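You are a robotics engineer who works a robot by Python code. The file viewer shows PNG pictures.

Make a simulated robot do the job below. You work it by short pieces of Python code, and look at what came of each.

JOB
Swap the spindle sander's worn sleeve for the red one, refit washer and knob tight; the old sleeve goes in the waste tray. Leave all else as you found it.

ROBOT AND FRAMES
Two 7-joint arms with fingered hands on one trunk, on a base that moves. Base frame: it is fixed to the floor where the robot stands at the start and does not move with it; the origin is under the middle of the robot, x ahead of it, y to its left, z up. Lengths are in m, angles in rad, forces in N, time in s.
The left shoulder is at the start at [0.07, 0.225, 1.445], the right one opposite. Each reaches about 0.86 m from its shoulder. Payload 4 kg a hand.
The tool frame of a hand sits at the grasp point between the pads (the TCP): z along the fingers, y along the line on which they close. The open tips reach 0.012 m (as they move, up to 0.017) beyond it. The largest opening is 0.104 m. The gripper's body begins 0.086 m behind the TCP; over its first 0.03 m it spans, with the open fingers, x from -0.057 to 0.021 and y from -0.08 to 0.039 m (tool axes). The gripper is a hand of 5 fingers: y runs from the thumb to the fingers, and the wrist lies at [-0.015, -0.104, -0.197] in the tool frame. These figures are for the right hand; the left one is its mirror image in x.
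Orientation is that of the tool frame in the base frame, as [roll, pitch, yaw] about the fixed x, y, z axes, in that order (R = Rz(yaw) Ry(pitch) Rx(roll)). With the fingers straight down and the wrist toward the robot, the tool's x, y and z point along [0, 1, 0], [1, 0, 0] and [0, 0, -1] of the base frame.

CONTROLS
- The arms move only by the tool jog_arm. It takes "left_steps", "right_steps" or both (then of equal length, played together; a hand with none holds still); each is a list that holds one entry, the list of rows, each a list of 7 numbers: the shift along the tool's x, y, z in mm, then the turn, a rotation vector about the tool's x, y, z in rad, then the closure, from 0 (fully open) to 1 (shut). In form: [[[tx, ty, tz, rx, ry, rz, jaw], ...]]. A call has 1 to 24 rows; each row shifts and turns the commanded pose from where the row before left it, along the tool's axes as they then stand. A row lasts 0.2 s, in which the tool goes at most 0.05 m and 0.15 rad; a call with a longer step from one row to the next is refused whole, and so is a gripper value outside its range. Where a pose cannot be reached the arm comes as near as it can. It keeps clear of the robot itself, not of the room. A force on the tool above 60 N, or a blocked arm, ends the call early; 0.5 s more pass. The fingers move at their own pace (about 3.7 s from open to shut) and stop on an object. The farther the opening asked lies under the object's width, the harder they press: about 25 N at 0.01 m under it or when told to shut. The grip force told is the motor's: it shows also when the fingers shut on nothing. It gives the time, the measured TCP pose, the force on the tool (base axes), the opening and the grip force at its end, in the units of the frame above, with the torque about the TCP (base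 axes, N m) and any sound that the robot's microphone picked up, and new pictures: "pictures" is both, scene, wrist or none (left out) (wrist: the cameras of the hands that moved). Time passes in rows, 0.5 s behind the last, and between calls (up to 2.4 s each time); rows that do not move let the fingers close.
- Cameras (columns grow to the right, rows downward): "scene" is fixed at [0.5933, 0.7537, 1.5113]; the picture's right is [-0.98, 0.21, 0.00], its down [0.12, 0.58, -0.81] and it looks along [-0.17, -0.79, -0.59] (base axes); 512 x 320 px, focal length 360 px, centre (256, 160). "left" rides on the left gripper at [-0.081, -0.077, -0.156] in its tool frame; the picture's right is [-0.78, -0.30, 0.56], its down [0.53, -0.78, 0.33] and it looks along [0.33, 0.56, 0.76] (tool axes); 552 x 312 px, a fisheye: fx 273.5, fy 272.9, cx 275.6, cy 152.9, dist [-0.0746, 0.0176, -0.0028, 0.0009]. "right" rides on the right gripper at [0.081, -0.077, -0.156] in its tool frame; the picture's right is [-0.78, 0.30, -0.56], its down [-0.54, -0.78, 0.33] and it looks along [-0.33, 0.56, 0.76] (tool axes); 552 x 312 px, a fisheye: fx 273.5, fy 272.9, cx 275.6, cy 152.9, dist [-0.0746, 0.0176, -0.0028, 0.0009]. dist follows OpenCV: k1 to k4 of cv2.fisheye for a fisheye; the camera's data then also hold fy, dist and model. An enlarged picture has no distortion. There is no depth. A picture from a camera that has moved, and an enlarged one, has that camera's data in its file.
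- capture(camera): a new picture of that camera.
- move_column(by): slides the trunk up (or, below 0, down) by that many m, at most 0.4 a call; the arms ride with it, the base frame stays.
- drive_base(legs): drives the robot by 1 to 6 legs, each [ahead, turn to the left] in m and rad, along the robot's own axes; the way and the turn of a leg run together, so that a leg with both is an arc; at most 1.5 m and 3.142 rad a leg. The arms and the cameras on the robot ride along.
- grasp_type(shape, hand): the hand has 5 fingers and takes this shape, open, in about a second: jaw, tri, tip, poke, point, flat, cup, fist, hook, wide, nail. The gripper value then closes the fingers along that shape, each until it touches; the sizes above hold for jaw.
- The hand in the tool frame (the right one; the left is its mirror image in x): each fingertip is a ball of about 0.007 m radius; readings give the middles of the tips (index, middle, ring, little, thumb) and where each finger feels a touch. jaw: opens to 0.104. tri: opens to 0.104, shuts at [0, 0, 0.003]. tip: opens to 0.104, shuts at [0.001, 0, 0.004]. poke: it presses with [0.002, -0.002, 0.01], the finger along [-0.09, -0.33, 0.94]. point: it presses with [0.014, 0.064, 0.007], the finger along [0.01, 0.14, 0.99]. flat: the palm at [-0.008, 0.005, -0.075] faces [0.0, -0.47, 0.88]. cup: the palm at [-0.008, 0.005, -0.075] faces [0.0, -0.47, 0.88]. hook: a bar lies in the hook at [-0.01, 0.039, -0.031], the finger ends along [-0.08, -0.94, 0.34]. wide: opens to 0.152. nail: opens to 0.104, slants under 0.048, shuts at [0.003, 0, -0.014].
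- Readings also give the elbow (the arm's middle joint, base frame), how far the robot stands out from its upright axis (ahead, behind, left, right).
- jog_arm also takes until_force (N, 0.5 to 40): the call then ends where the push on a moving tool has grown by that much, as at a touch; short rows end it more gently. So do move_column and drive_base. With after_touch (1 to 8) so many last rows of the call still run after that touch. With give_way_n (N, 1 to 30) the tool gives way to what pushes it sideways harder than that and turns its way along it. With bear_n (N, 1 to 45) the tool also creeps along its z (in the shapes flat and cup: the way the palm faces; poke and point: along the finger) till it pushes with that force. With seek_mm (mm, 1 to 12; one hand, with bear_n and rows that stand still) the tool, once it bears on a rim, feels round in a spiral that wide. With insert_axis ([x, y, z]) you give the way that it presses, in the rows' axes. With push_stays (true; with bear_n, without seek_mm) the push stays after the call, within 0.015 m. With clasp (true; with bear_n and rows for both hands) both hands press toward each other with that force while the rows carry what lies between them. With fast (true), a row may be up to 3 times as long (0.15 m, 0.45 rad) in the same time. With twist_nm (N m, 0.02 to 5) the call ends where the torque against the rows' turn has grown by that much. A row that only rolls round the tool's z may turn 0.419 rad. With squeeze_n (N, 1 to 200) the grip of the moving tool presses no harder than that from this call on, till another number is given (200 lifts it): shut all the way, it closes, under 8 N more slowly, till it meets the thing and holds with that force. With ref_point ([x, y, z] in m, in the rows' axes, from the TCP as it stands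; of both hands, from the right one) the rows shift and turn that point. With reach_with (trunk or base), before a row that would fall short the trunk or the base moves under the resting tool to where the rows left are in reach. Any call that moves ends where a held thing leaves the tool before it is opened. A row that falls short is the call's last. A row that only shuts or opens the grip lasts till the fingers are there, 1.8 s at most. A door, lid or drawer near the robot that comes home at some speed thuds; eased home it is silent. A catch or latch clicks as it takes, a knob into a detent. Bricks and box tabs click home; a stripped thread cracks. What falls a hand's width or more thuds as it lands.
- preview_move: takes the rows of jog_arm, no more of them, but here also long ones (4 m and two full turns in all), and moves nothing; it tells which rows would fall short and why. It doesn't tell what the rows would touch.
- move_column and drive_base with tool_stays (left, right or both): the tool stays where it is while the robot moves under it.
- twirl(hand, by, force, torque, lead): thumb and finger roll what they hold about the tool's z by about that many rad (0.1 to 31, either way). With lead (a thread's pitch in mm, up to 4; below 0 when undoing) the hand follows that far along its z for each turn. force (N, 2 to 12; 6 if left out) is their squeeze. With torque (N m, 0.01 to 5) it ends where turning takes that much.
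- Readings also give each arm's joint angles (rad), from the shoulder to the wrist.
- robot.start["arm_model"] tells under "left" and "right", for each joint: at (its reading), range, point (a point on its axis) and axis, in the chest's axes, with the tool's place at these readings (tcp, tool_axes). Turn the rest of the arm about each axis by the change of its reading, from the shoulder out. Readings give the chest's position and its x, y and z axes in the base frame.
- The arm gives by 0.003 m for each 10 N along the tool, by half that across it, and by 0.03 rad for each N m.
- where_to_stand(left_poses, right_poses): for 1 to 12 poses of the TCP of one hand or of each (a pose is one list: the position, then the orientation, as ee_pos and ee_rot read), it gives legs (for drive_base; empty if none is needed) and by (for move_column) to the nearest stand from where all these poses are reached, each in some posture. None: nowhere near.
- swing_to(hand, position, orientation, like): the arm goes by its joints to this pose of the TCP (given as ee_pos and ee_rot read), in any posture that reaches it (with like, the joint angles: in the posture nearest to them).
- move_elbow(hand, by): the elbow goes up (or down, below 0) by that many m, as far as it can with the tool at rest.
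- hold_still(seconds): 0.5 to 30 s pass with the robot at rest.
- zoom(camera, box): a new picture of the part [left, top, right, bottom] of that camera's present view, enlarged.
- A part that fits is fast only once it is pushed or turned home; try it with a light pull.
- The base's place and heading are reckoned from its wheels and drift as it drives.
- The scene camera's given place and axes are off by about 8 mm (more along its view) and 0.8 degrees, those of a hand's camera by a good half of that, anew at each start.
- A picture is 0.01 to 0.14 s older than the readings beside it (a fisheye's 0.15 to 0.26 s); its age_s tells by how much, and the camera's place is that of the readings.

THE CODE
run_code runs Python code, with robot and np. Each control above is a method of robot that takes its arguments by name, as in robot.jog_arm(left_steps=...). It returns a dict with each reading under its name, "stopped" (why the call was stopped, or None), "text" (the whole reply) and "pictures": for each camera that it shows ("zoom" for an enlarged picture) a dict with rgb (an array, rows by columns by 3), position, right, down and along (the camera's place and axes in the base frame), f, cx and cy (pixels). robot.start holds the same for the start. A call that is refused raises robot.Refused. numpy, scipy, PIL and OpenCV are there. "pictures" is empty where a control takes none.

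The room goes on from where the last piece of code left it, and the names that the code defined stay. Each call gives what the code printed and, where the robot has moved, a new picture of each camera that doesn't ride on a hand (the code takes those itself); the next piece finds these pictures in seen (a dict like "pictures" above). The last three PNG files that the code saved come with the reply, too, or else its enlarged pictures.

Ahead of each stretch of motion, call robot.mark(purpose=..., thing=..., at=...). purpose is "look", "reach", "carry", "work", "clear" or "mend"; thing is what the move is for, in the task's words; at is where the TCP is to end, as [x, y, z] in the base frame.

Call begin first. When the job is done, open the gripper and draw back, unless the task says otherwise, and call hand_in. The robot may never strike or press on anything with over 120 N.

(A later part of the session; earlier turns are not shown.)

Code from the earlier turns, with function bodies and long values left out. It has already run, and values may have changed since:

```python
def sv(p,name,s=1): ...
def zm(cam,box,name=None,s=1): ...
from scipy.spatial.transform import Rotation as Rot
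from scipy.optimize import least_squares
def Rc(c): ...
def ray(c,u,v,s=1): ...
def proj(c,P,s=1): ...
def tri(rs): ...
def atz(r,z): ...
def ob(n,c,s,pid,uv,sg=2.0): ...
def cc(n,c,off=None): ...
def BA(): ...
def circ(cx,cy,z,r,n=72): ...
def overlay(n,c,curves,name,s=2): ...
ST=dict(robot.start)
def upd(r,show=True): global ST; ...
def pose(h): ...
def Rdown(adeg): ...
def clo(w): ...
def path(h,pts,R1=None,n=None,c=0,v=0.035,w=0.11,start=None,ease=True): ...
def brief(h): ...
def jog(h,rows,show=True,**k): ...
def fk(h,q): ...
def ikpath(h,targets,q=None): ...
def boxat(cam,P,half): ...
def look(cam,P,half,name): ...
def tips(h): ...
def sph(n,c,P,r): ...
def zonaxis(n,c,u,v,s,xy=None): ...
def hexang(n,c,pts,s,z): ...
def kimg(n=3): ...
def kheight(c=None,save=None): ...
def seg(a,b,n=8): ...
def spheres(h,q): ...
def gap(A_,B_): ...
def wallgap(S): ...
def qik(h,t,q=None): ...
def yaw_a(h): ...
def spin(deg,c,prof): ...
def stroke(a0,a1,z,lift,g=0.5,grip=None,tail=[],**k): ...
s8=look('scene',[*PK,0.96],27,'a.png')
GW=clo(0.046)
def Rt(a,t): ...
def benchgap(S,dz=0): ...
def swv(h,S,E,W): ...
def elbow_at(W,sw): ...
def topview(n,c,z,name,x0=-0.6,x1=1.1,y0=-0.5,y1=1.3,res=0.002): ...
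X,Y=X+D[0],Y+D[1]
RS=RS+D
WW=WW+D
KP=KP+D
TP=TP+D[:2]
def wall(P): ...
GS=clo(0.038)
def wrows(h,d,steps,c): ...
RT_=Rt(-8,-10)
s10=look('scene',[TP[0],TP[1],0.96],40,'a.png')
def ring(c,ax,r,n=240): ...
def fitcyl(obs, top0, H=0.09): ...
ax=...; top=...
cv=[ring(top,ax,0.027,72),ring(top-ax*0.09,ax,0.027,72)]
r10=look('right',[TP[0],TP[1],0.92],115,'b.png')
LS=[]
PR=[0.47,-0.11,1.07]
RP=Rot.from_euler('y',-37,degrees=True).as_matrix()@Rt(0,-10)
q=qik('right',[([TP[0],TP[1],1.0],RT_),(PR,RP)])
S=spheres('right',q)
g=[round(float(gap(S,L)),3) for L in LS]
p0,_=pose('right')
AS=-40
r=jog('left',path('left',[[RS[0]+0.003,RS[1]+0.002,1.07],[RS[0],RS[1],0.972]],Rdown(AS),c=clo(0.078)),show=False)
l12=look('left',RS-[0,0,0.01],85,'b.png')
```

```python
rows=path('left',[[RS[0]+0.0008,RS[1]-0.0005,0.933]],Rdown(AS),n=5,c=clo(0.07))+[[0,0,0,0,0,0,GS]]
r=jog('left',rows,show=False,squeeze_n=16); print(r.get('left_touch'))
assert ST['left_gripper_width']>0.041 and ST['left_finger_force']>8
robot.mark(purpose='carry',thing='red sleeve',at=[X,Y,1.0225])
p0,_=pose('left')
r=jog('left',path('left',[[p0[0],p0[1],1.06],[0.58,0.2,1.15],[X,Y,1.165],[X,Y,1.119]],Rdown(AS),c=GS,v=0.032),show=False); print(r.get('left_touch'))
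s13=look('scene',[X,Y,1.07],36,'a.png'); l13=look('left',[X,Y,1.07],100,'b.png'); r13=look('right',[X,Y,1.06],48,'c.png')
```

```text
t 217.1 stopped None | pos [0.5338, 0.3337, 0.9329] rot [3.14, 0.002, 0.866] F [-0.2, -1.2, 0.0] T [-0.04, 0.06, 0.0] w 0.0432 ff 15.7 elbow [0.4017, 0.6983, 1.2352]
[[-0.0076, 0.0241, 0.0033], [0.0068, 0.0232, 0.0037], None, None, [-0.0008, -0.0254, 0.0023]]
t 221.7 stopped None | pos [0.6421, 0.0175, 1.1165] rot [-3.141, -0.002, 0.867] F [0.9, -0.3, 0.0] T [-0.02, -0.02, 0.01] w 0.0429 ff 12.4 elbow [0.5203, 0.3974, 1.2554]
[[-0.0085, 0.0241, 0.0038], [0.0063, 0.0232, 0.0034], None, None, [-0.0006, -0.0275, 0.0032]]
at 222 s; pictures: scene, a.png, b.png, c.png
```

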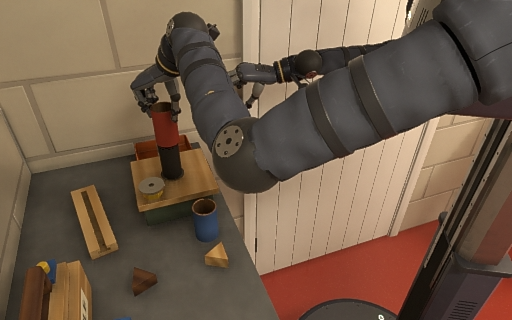

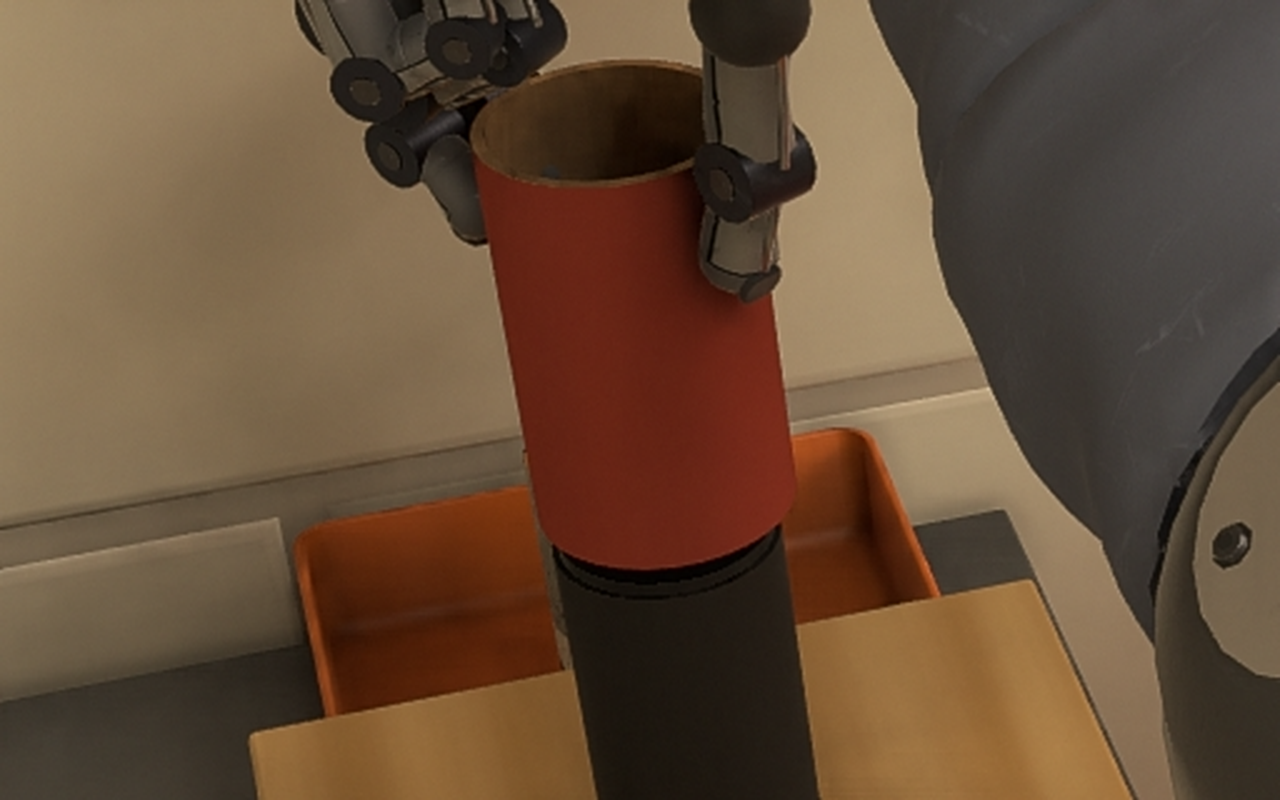

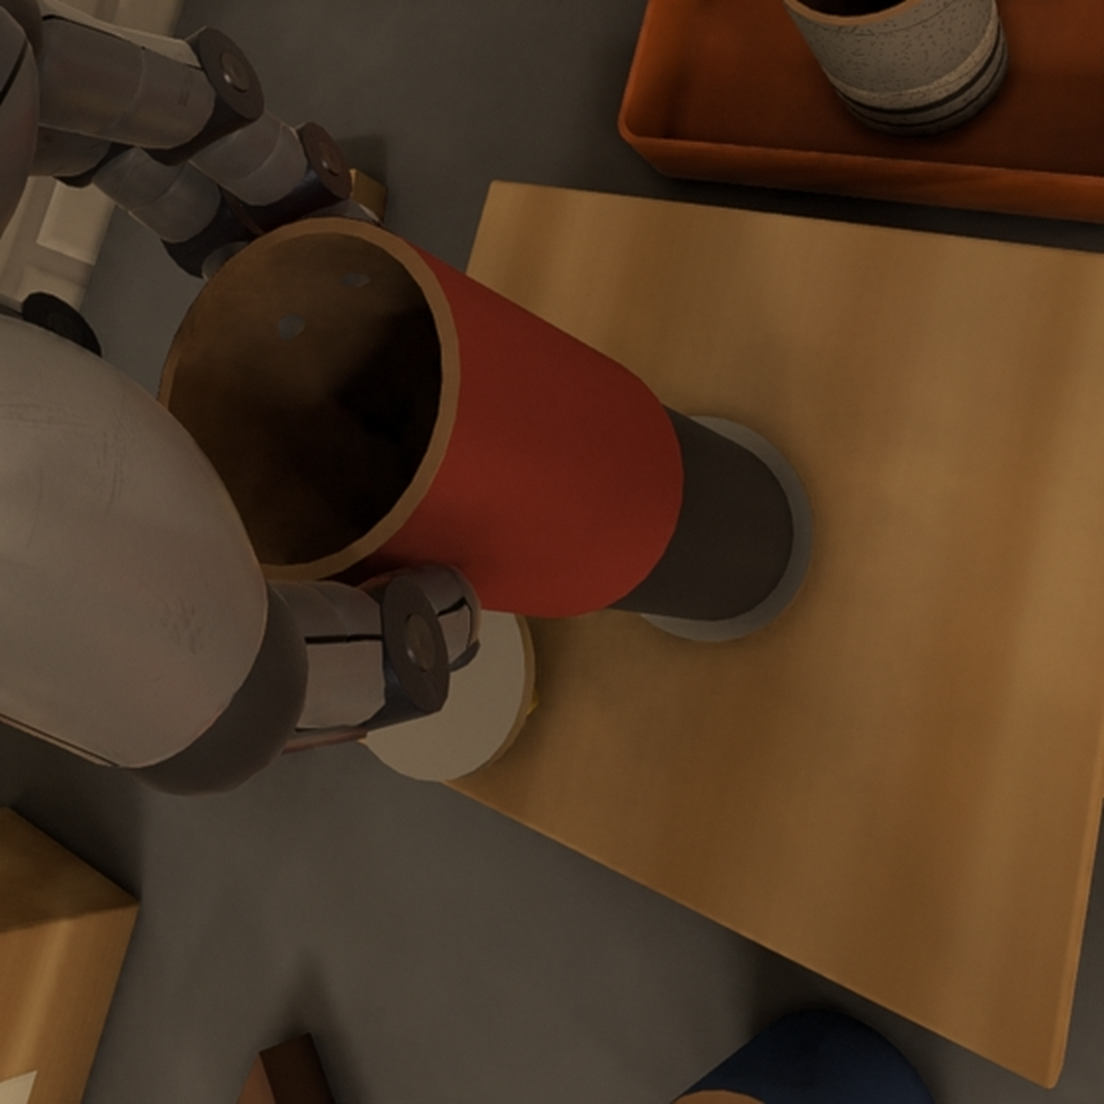

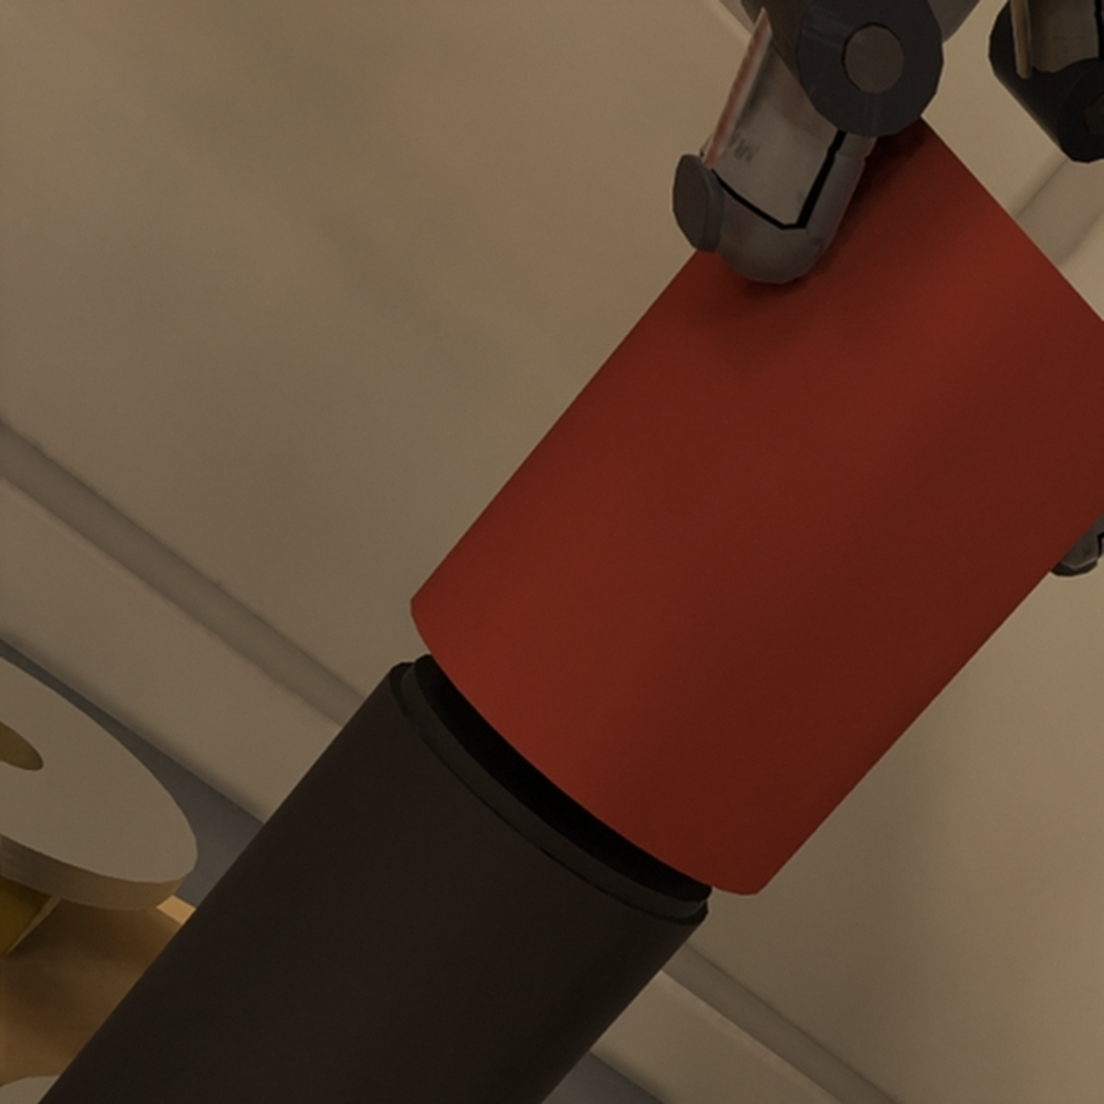

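```python
def lat(n,c,s,pts):
    k=cc(n,c); o=k['position']; v=np.array([X,Y])-o[:2]; dist=np.linalg.norm(v); v/=dist; nrm=np.array([-v[1],v[0]]); out=[]
    for p in pts:
        _,d=ray(k,*p,s); hh=np.linalg.norm(d[:2]); out.append((round(1000*dist*(d[:2]@nrm)/hh,2),round(o[2]+d[2]/hh*dist,4)))
    return nrm.round(3),[(float(a),float(b)) for a,b in out]
print('sleeve',lat('right',r13,2,[(411,600),(763,888),(695,253),(1052,570)])); print('drum',lat('right',r13,2,[(391,667),(708,917),(42,1100),(540,1100)]))
print('sleeve',lat('scene',s13,2.5,[(538,520),(796,485),(472,150),(775,300)])); print('drum',lat('scene',s13,2.5,[(554,560),(783,535),(596,798),(819,798)]))
```

```text
sleeve (array([-0.065,  0.998]), [(25.98, 1.0443), (-28.03, 1.0448), (25.56, 1.103), (-28.58, 1.1068)])
drum (array([-0.065,  0.998]), [(23.12, 1.0353), (-25.18, 1.036), (23.04, 0.9523), (-24.58, 0.997)])
sleeve (array([0.998, 0.065]), [(25.42, 1.0449), (-28.23, 1.0448), (25.2, 1.1325), (-29.0, 1.0903)])
drum (array([0.998, 0.065]), [(23.66, 1.0344), (-24.12, 1.0325), (23.83, 0.9706), (-24.06, 0.961)])
at 222 s; pictures: none, as the robot has not moved
```

```python
rows=wrows('left',[1.4,0.2,-2],[1],GS)+wrows('left',[0,0,-1],[2,3,4]+[5]*16+[3,2,2,2],GS)
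r=jog('left',rows,show=False,until_force=5); print(r.get('left_touch'))
s13=look('scene',[X,Y,1.0],36,'a.png'); l13=look('left',[X,Y,1.02],100,'b.png'); r13=look('right',[X,Y,1.0],52,'c.png')
```

```text
t 227.3 stopped stopped in row 24 (left hand): the force on the tool changed by as much as was asked; the commanded pose now lies on the row's line, as far along as the tool got | pos [0.6431, 0.0172, 1.0213] rot [-3.141, -0.002, 0.867] F [0.4, -0.6, 1.8] T [-0.01, 0.0, 0.0] w 0.0439 ff 12.3 elbow [0.4971, 0.3955, 1.2279]
[[-0.0072, 0.0239, 0.004], [0.0067, 0.0228, 0.0036], None, None, [-0.001, -0.0271, 0.0034]]
at 227 s; pictures: scene, a.png, b.png, c.png
```

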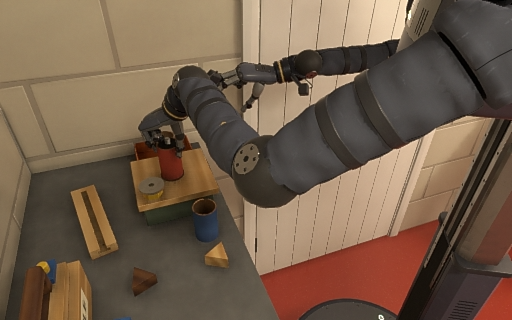

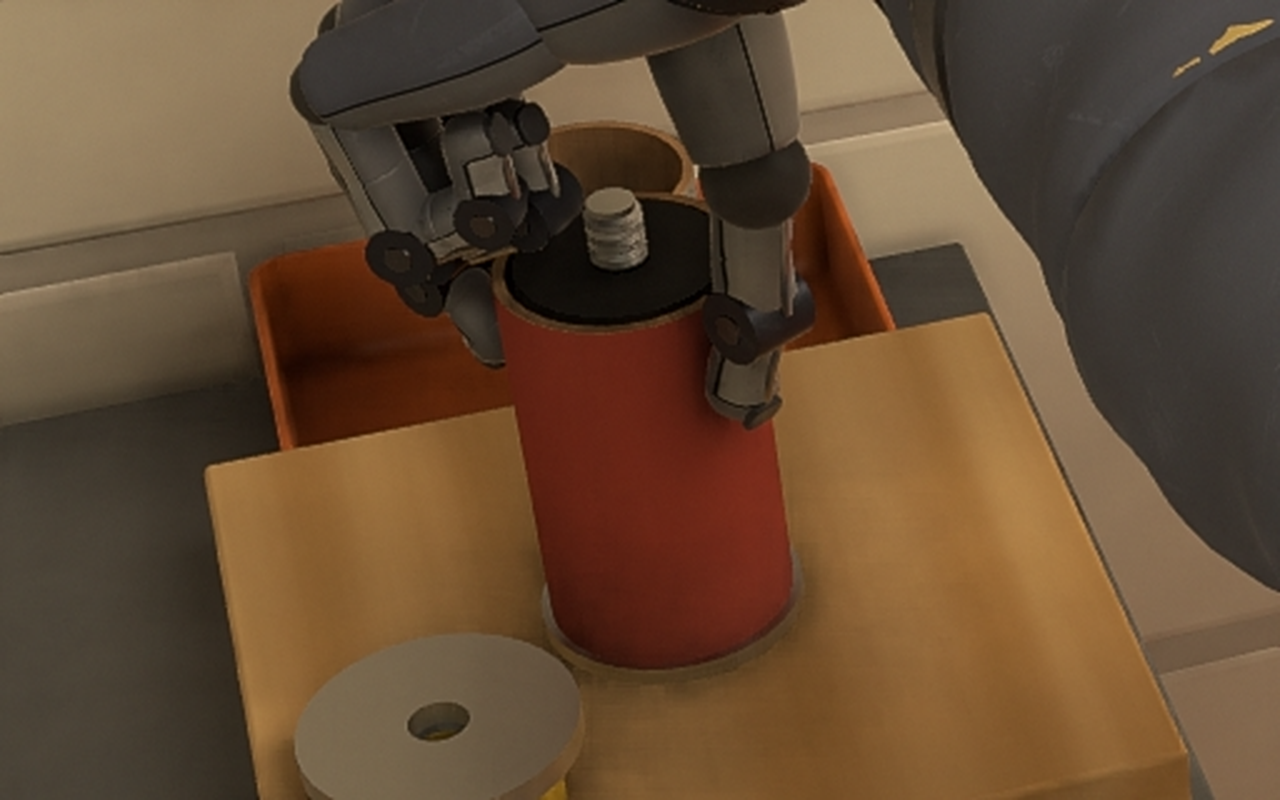

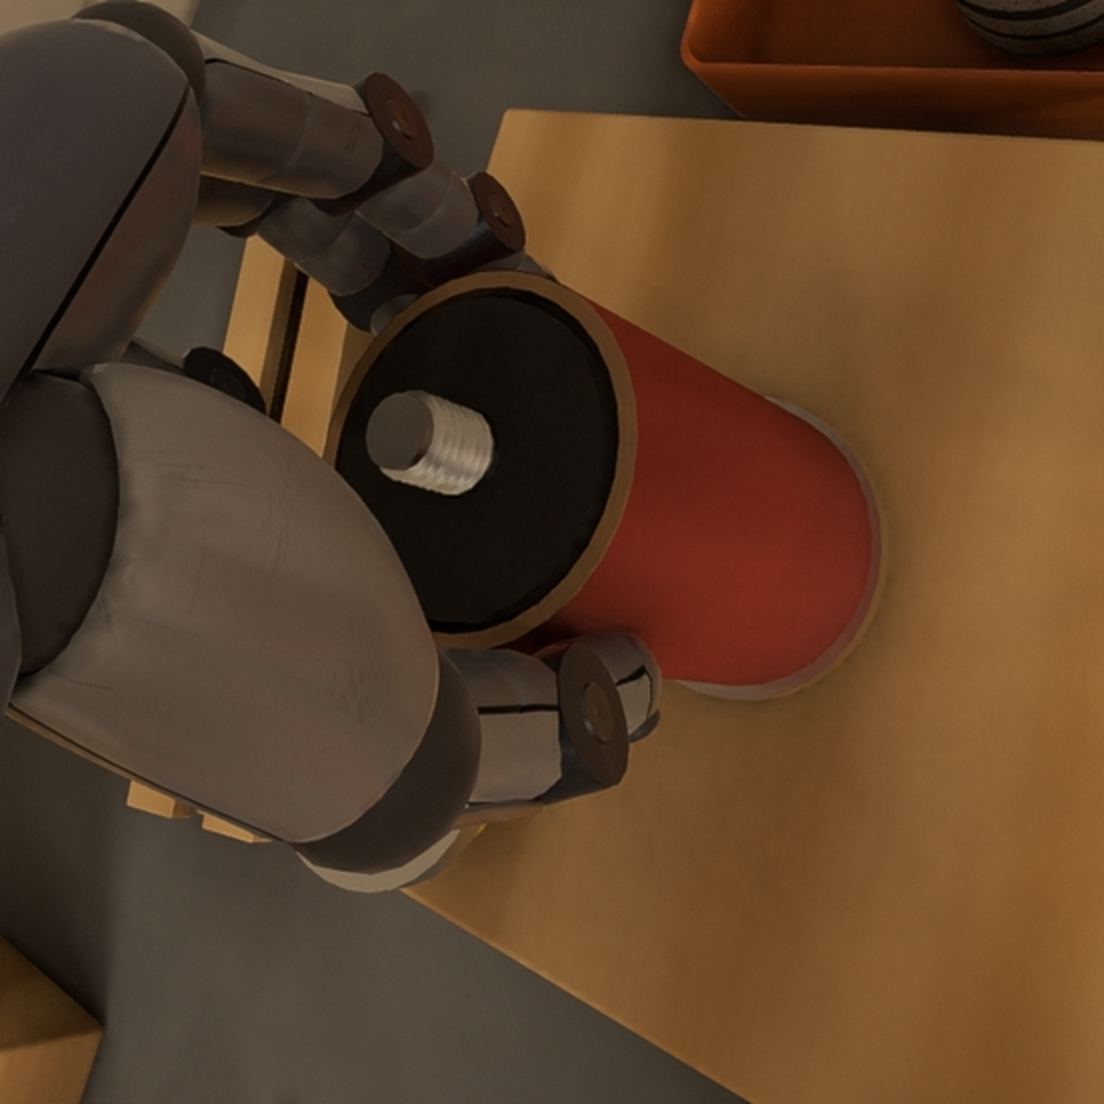

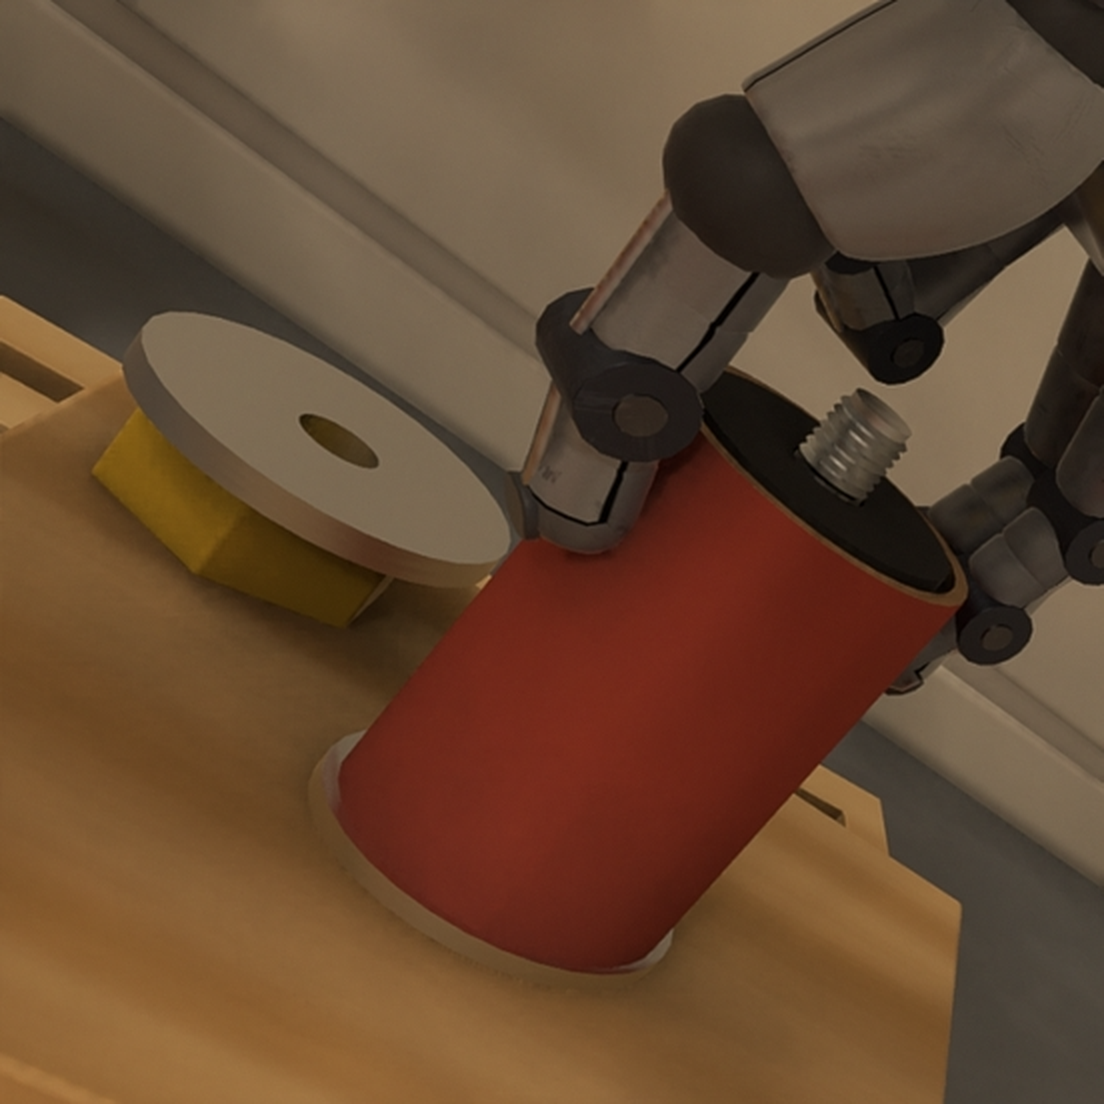

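```python
robot.mark(purpose='clear',thing='red sleeve',at=[X,Y,1.05])
r=jog('left',[[0,0,0,0,0,0,clo(0.076)]],show=False)
AW=-27
robot.mark(purpose='reach',thing='washer',at=[WW[0],WW[1],0.972])
r=jog('left',path('left',[[X+0.004,Y+0.004,1.06],[WW[0]+0.002,WW[1]+0.004,1.06],[WW[0],WW[1],1.0],[WW[0],WW[1],0.9718]],Rdown(AW),c=clo(0.076),v=0.022),show=False)
s14=look('scene',[WW[0],WW[1],0.968],27,'a.png'); l14=look('left',WW,85,'b.png'); r14=look('right',WW,32,'c.png')
def intool(h,n,c,uv,s,zt):
    # point seen at pixel uv that lies in the tool plane z=zt, in tool axes (hand camera of the same hand)
    p,R=pose(h); o,d=ray(cc(n,c),*uv,s); o=R.T@(o-p); d=R.T@d; return o+d*(zt-o[2])/d[2]
p,R=pose('left'); print(R.T@(l14['position']-p))
```

```text
t 228.8 stopped None | pos [0.643, 0.0168, 1.021] rot [-3.141, -0.002, 0.867] F [0.0, 0.1, 0.1] T [0.02, 0.01, 0.0] w 0.0764 ff 0.0 elbow [0.4959, 0.396, 1.2282]
t 231.6 stopped None | pos [0.6892, 0.0838, 0.971] rot [-3.134, -0.002, 1.103] F [-0.5, -0.2, -0.3] T [0.0, 0.02, 0.0] w 0.0765 ff 0.1 elbow [0.4887, 0.4292, 1.2094]
[-0.0812 -0.0774 -0.1567]
at 232 s; pictures: scene, a.png, b.png, c.png
```

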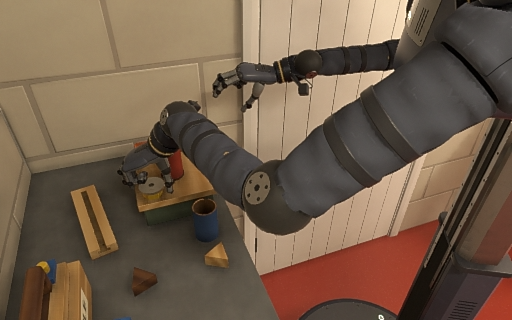

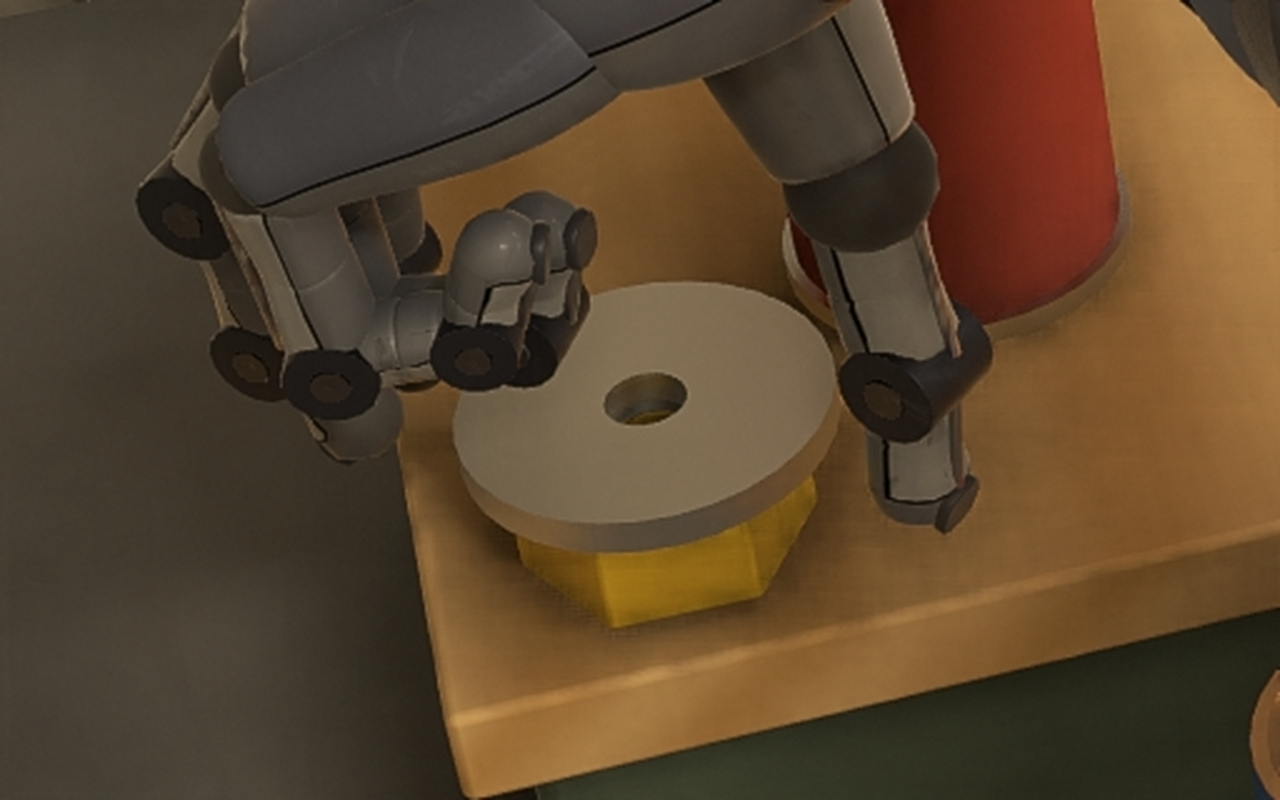

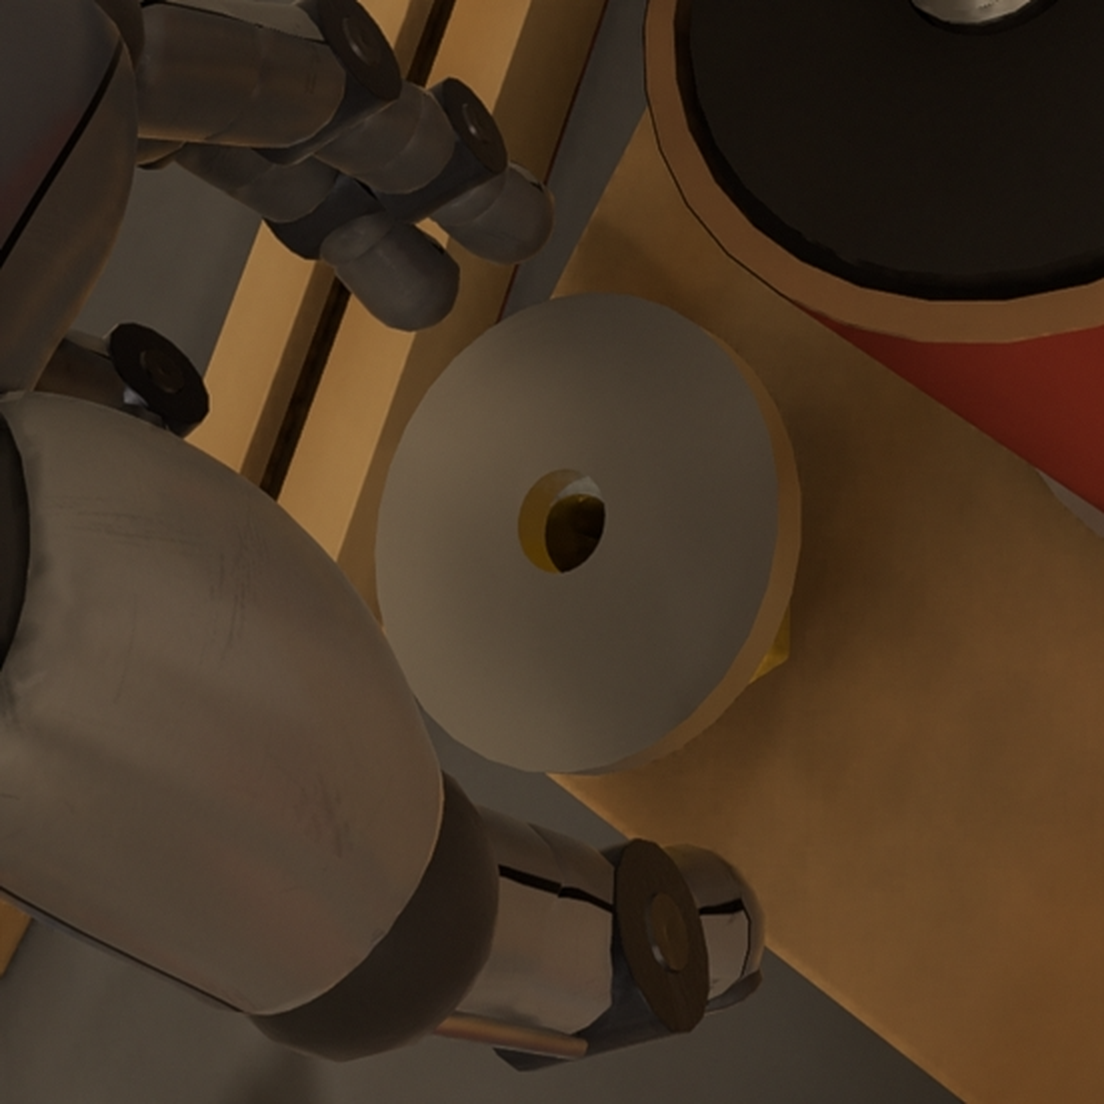

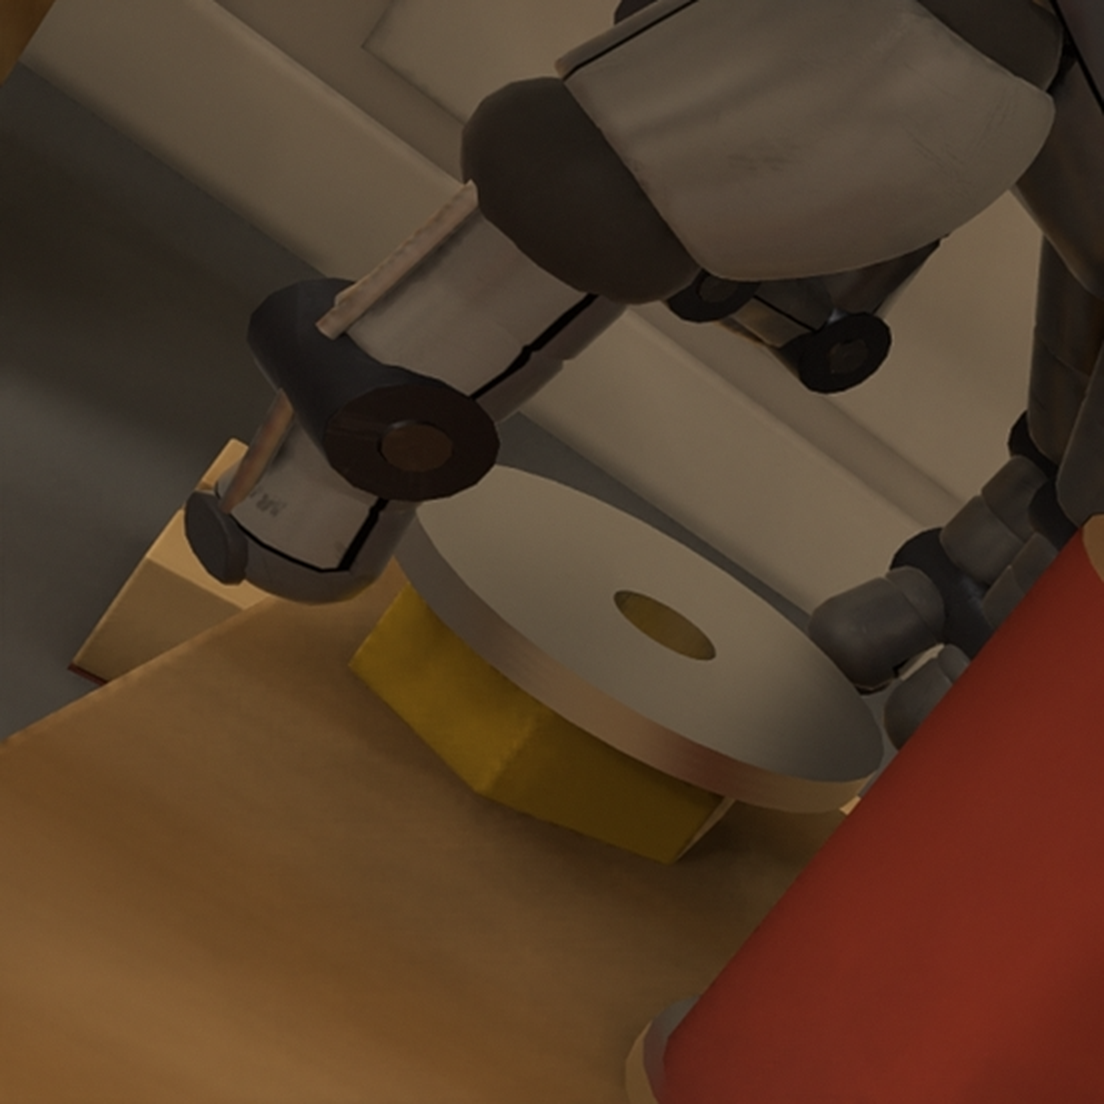

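```python
e=intool('left','left',l14,(561,521),2,0.0002); print(e)
rows=[[float(np.clip(e[0]*1000,-2,2)),float(np.clip(e[1]*1000,-2,2)),0,0,0,0,clo(0.068)],[0,0,0,0,0,0,GW]]
r=jog('left',rows,show=False,squeeze_n=9); print(r.get('left_touch'))
assert ST['left_gripper_width']>0.048 and ST['left_finger_force']>5
robot.mark(purpose='carry',thing='washer',at=[X,Y,1.046])
p0,_=pose('left')
r=jog('left',path('left',[[p0[0],p0[1]+0.002,1.02],[p0[0],p0[1]+0.005,1.082],[X+0.001,Y,1.082],[X+0.0005,Y-0.0005,1.0635]],Rdown(AW),c=GW,v=0.022),show=False); print(r.get('left_touch'))
s14=look('scene',[X,Y,1.055],27,'a.png'); l14=look('left',[X,Y,1.058],70,'b.png'); r14=look('right',[X,Y,1.055],32,'c.png')
```

```text
[-0.0027 -0.001   0.0002]
t 233.1 stopped None | pos [0.6879, 0.0829, 0.971] rot [-3.134, -0.002, 1.103] F [1.2, -0.1, 0.6] T [0.0, -0.01, 0.01] w 0.0504 ff 8.8 elbow [0.4865, 0.4259, 1.2096]
[[-0.0074, 0.028, 0.0048], [0.0067, 0.0276, 0.0045], None, None, [-0.0015, -0.0275, 0.0032]]
t 236.0 stopped None | pos [0.6429, 0.0169, 1.0649] rot [3.136, -0.004, 1.101] F [0.4, 0.3, 0.2] T [-0.01, 0.01, 0.0] w 0.0502 ff 8.9 elbow [0.4964, 0.3791, 1.2338]
[[-0.0071, 0.0284, 0.0044], [0.0072, 0.0279, 0.0033], None, None, [-0.0018, -0.0271, 0.0024]]
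at 236 s; pictures: scene, a.png, b.png, c.png
```

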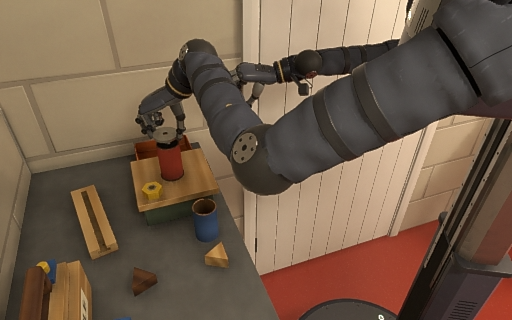

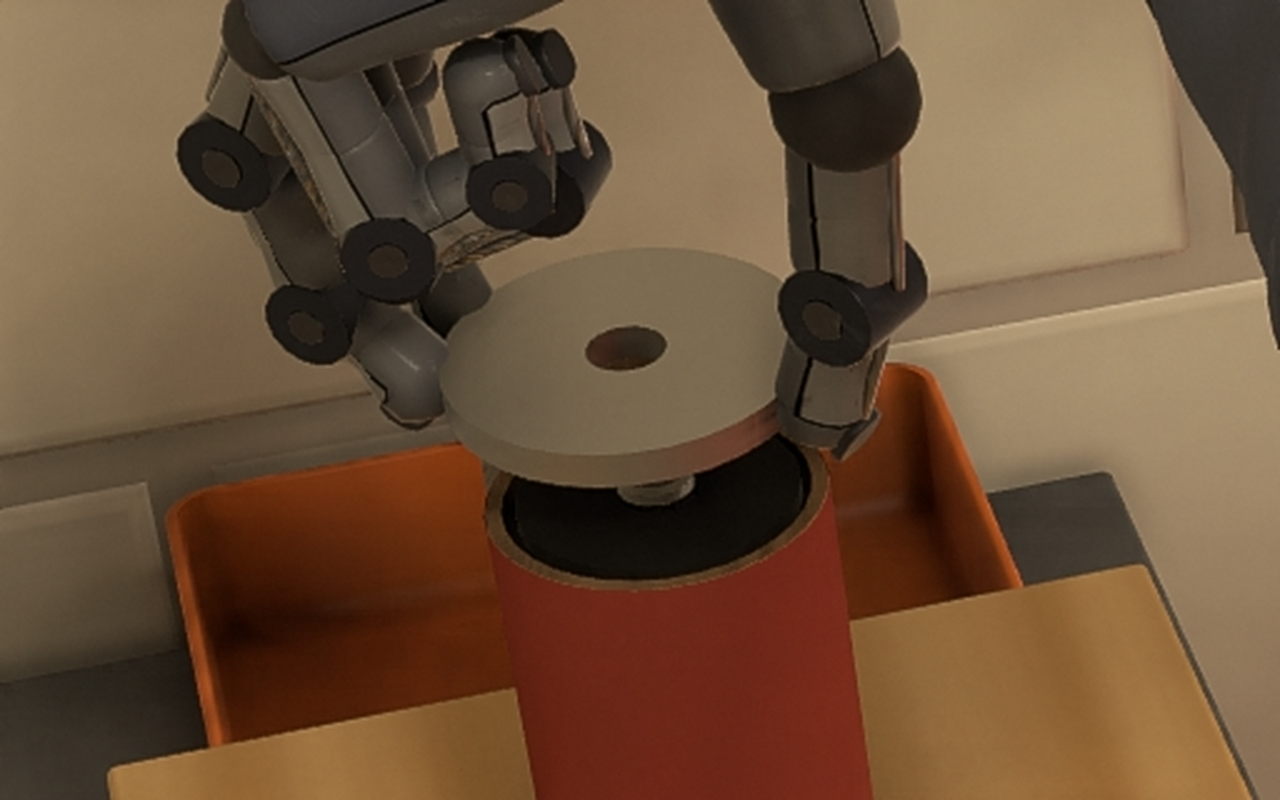

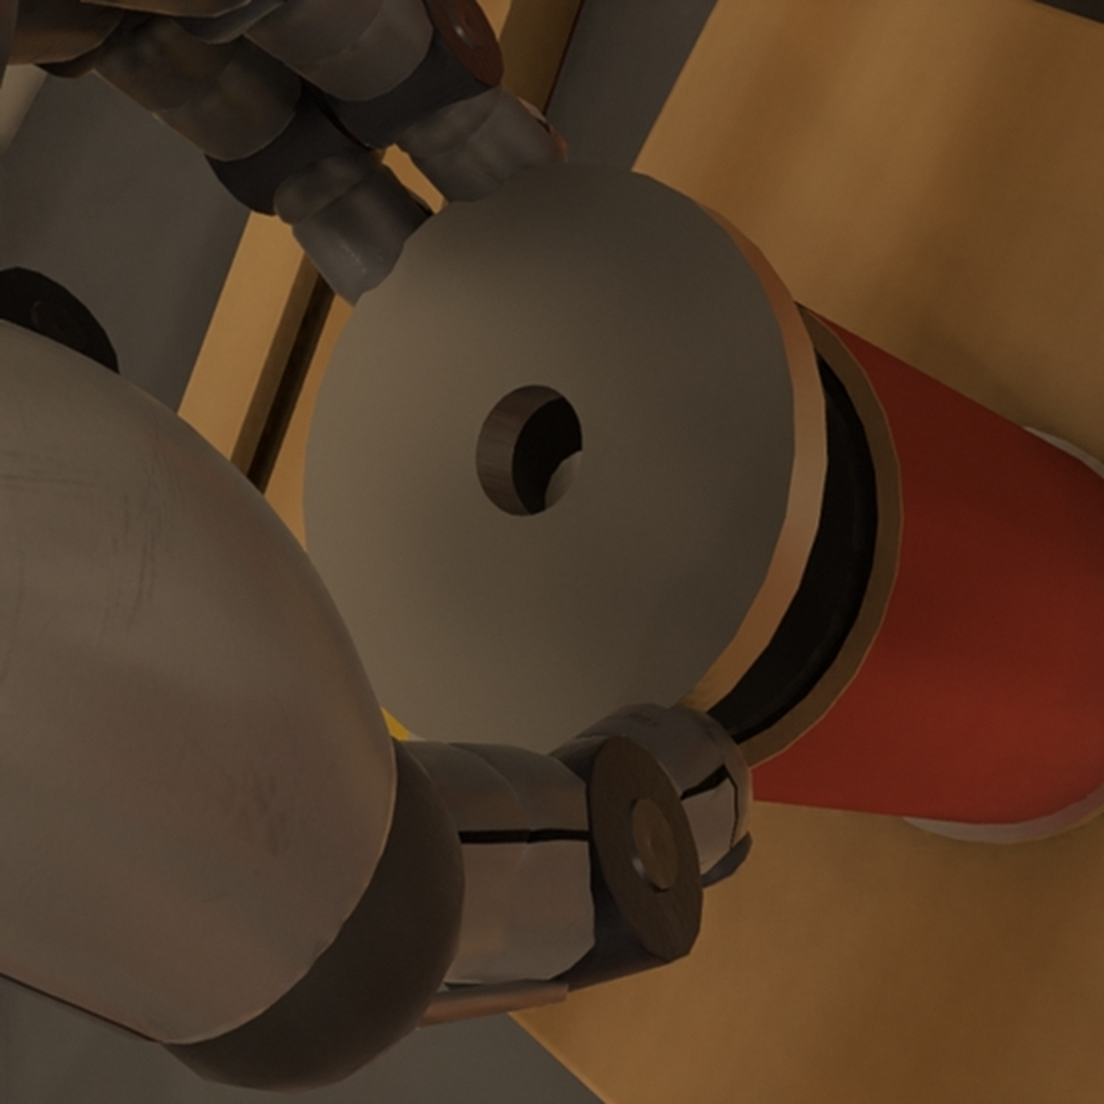

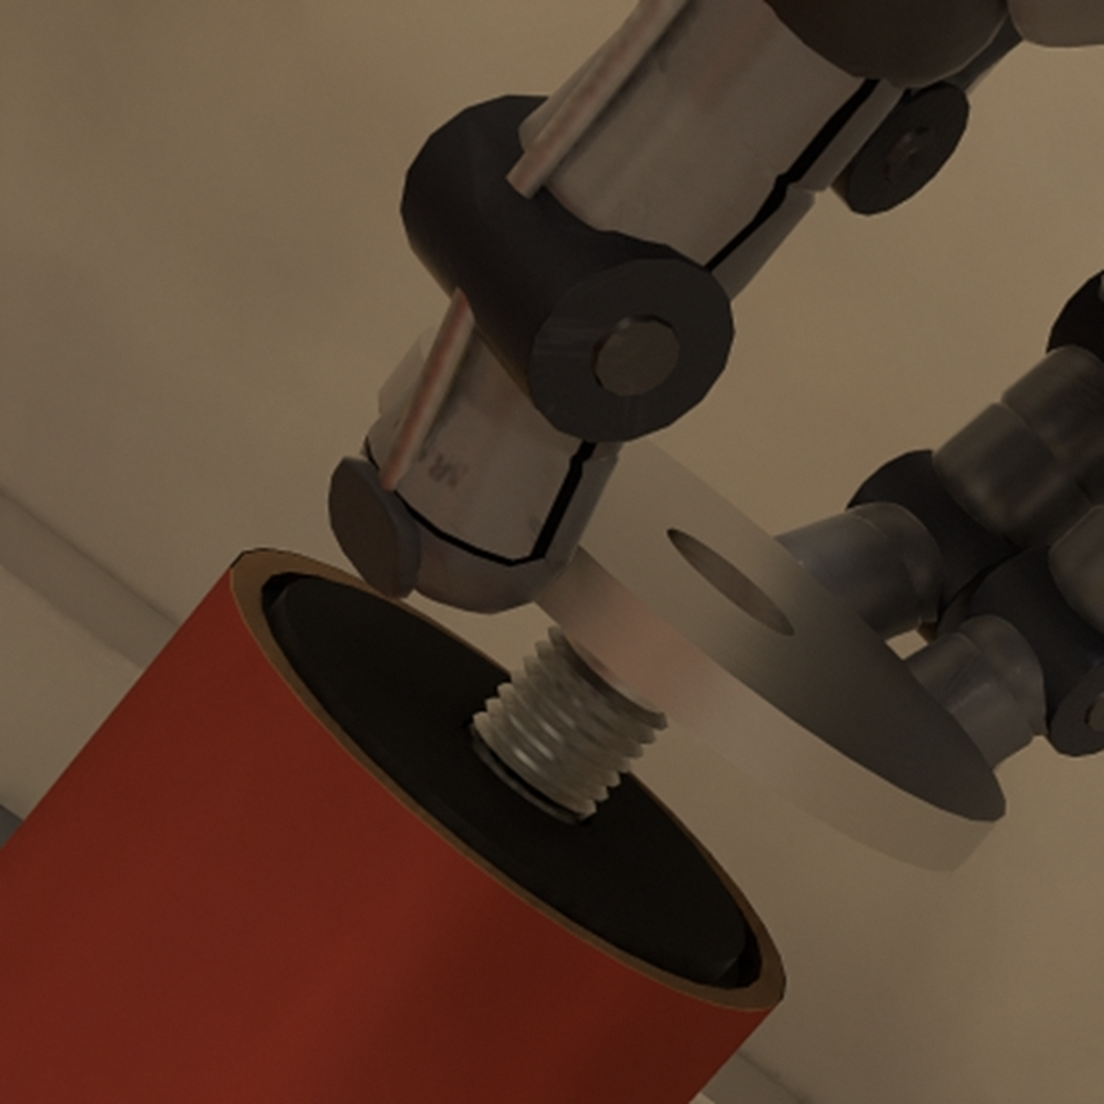

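```python
print('hole',lat('right',r14,2,[(731,582)]),'stud',lat('right',r14,2,[(470,728),(592,817),(550,631),(667,722)]))
print('hole',lat('scene',s14,2.5,[(626,348)]),'stud',lat('scene',s14,2.5,[(617,490),(695,484)]))
print('stud top', lat('scene',s13,2.5,[(611,201)]))
print('knob', atz(ray(cc('scene',s8),651,392,2.5),0.9652), KP)
```

```text
hole (array([-0.065,  0.998]), [(-3.44, 1.0645)]) stud (array([-0.065,  0.998]), [(4.59, 1.0387), (-7.1, 1.0394), (4.67, 1.0503), (-6.72, 1.0509)])
hole (array([0.998, 0.065]), [(1.37, 1.0665)]) stud (array([0.998, 0.065]), [(6.25, 1.0405), (-5.92, 1.0396)])
stud top (array([0.998, 0.065]), [(-0.0, 1.0536)])
knob [0.6894 0.0839 0.9652] [0.6894 0.0839 0.9652]
at 236 s; pictures: none, as the robot has not moved
```

```python
rows=wrows('left',[-1.42,2.2,-1.5],[1],GW)+wrows('left',[0,0,-1],[1.5,2,2.5,3,3,3,2,1.5,1.5,1.5,1.5],GW)
r=jog('left',rows,show=False,until_force=2.5); print(r.get('left_touch'))
s14=look('scene',[X,Y,1.055],27,'a.png'); l14=look('left',[X,Y,1.045],70,'b.png'); r14=look('right',[X,Y,1.045],32,'c.png')
```

```text
t 238.7 stopped stopped in row 11 (left hand): the force on the tool changed by as much as was asked; the commanded pose now lies on the row's line, as far along as the tool got | pos [0.6409, 0.0187, 1.0445] rot [3.136, -0.004, 1.101] F [0.1, 0.5, -0.1] T [0.02, 0.01, 0.0] w 0.0497 ff 8.5 elbow [0.4882, 0.3838, 1.2264]
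[[-0.0083, 0.0279, 0.0042], [0.0064, 0.0273, 0.0041], None, None, [-0.0007, -0.0268, 0.0031]]
at 239 s; pictures: scene, a.png, b.png, c.png
```

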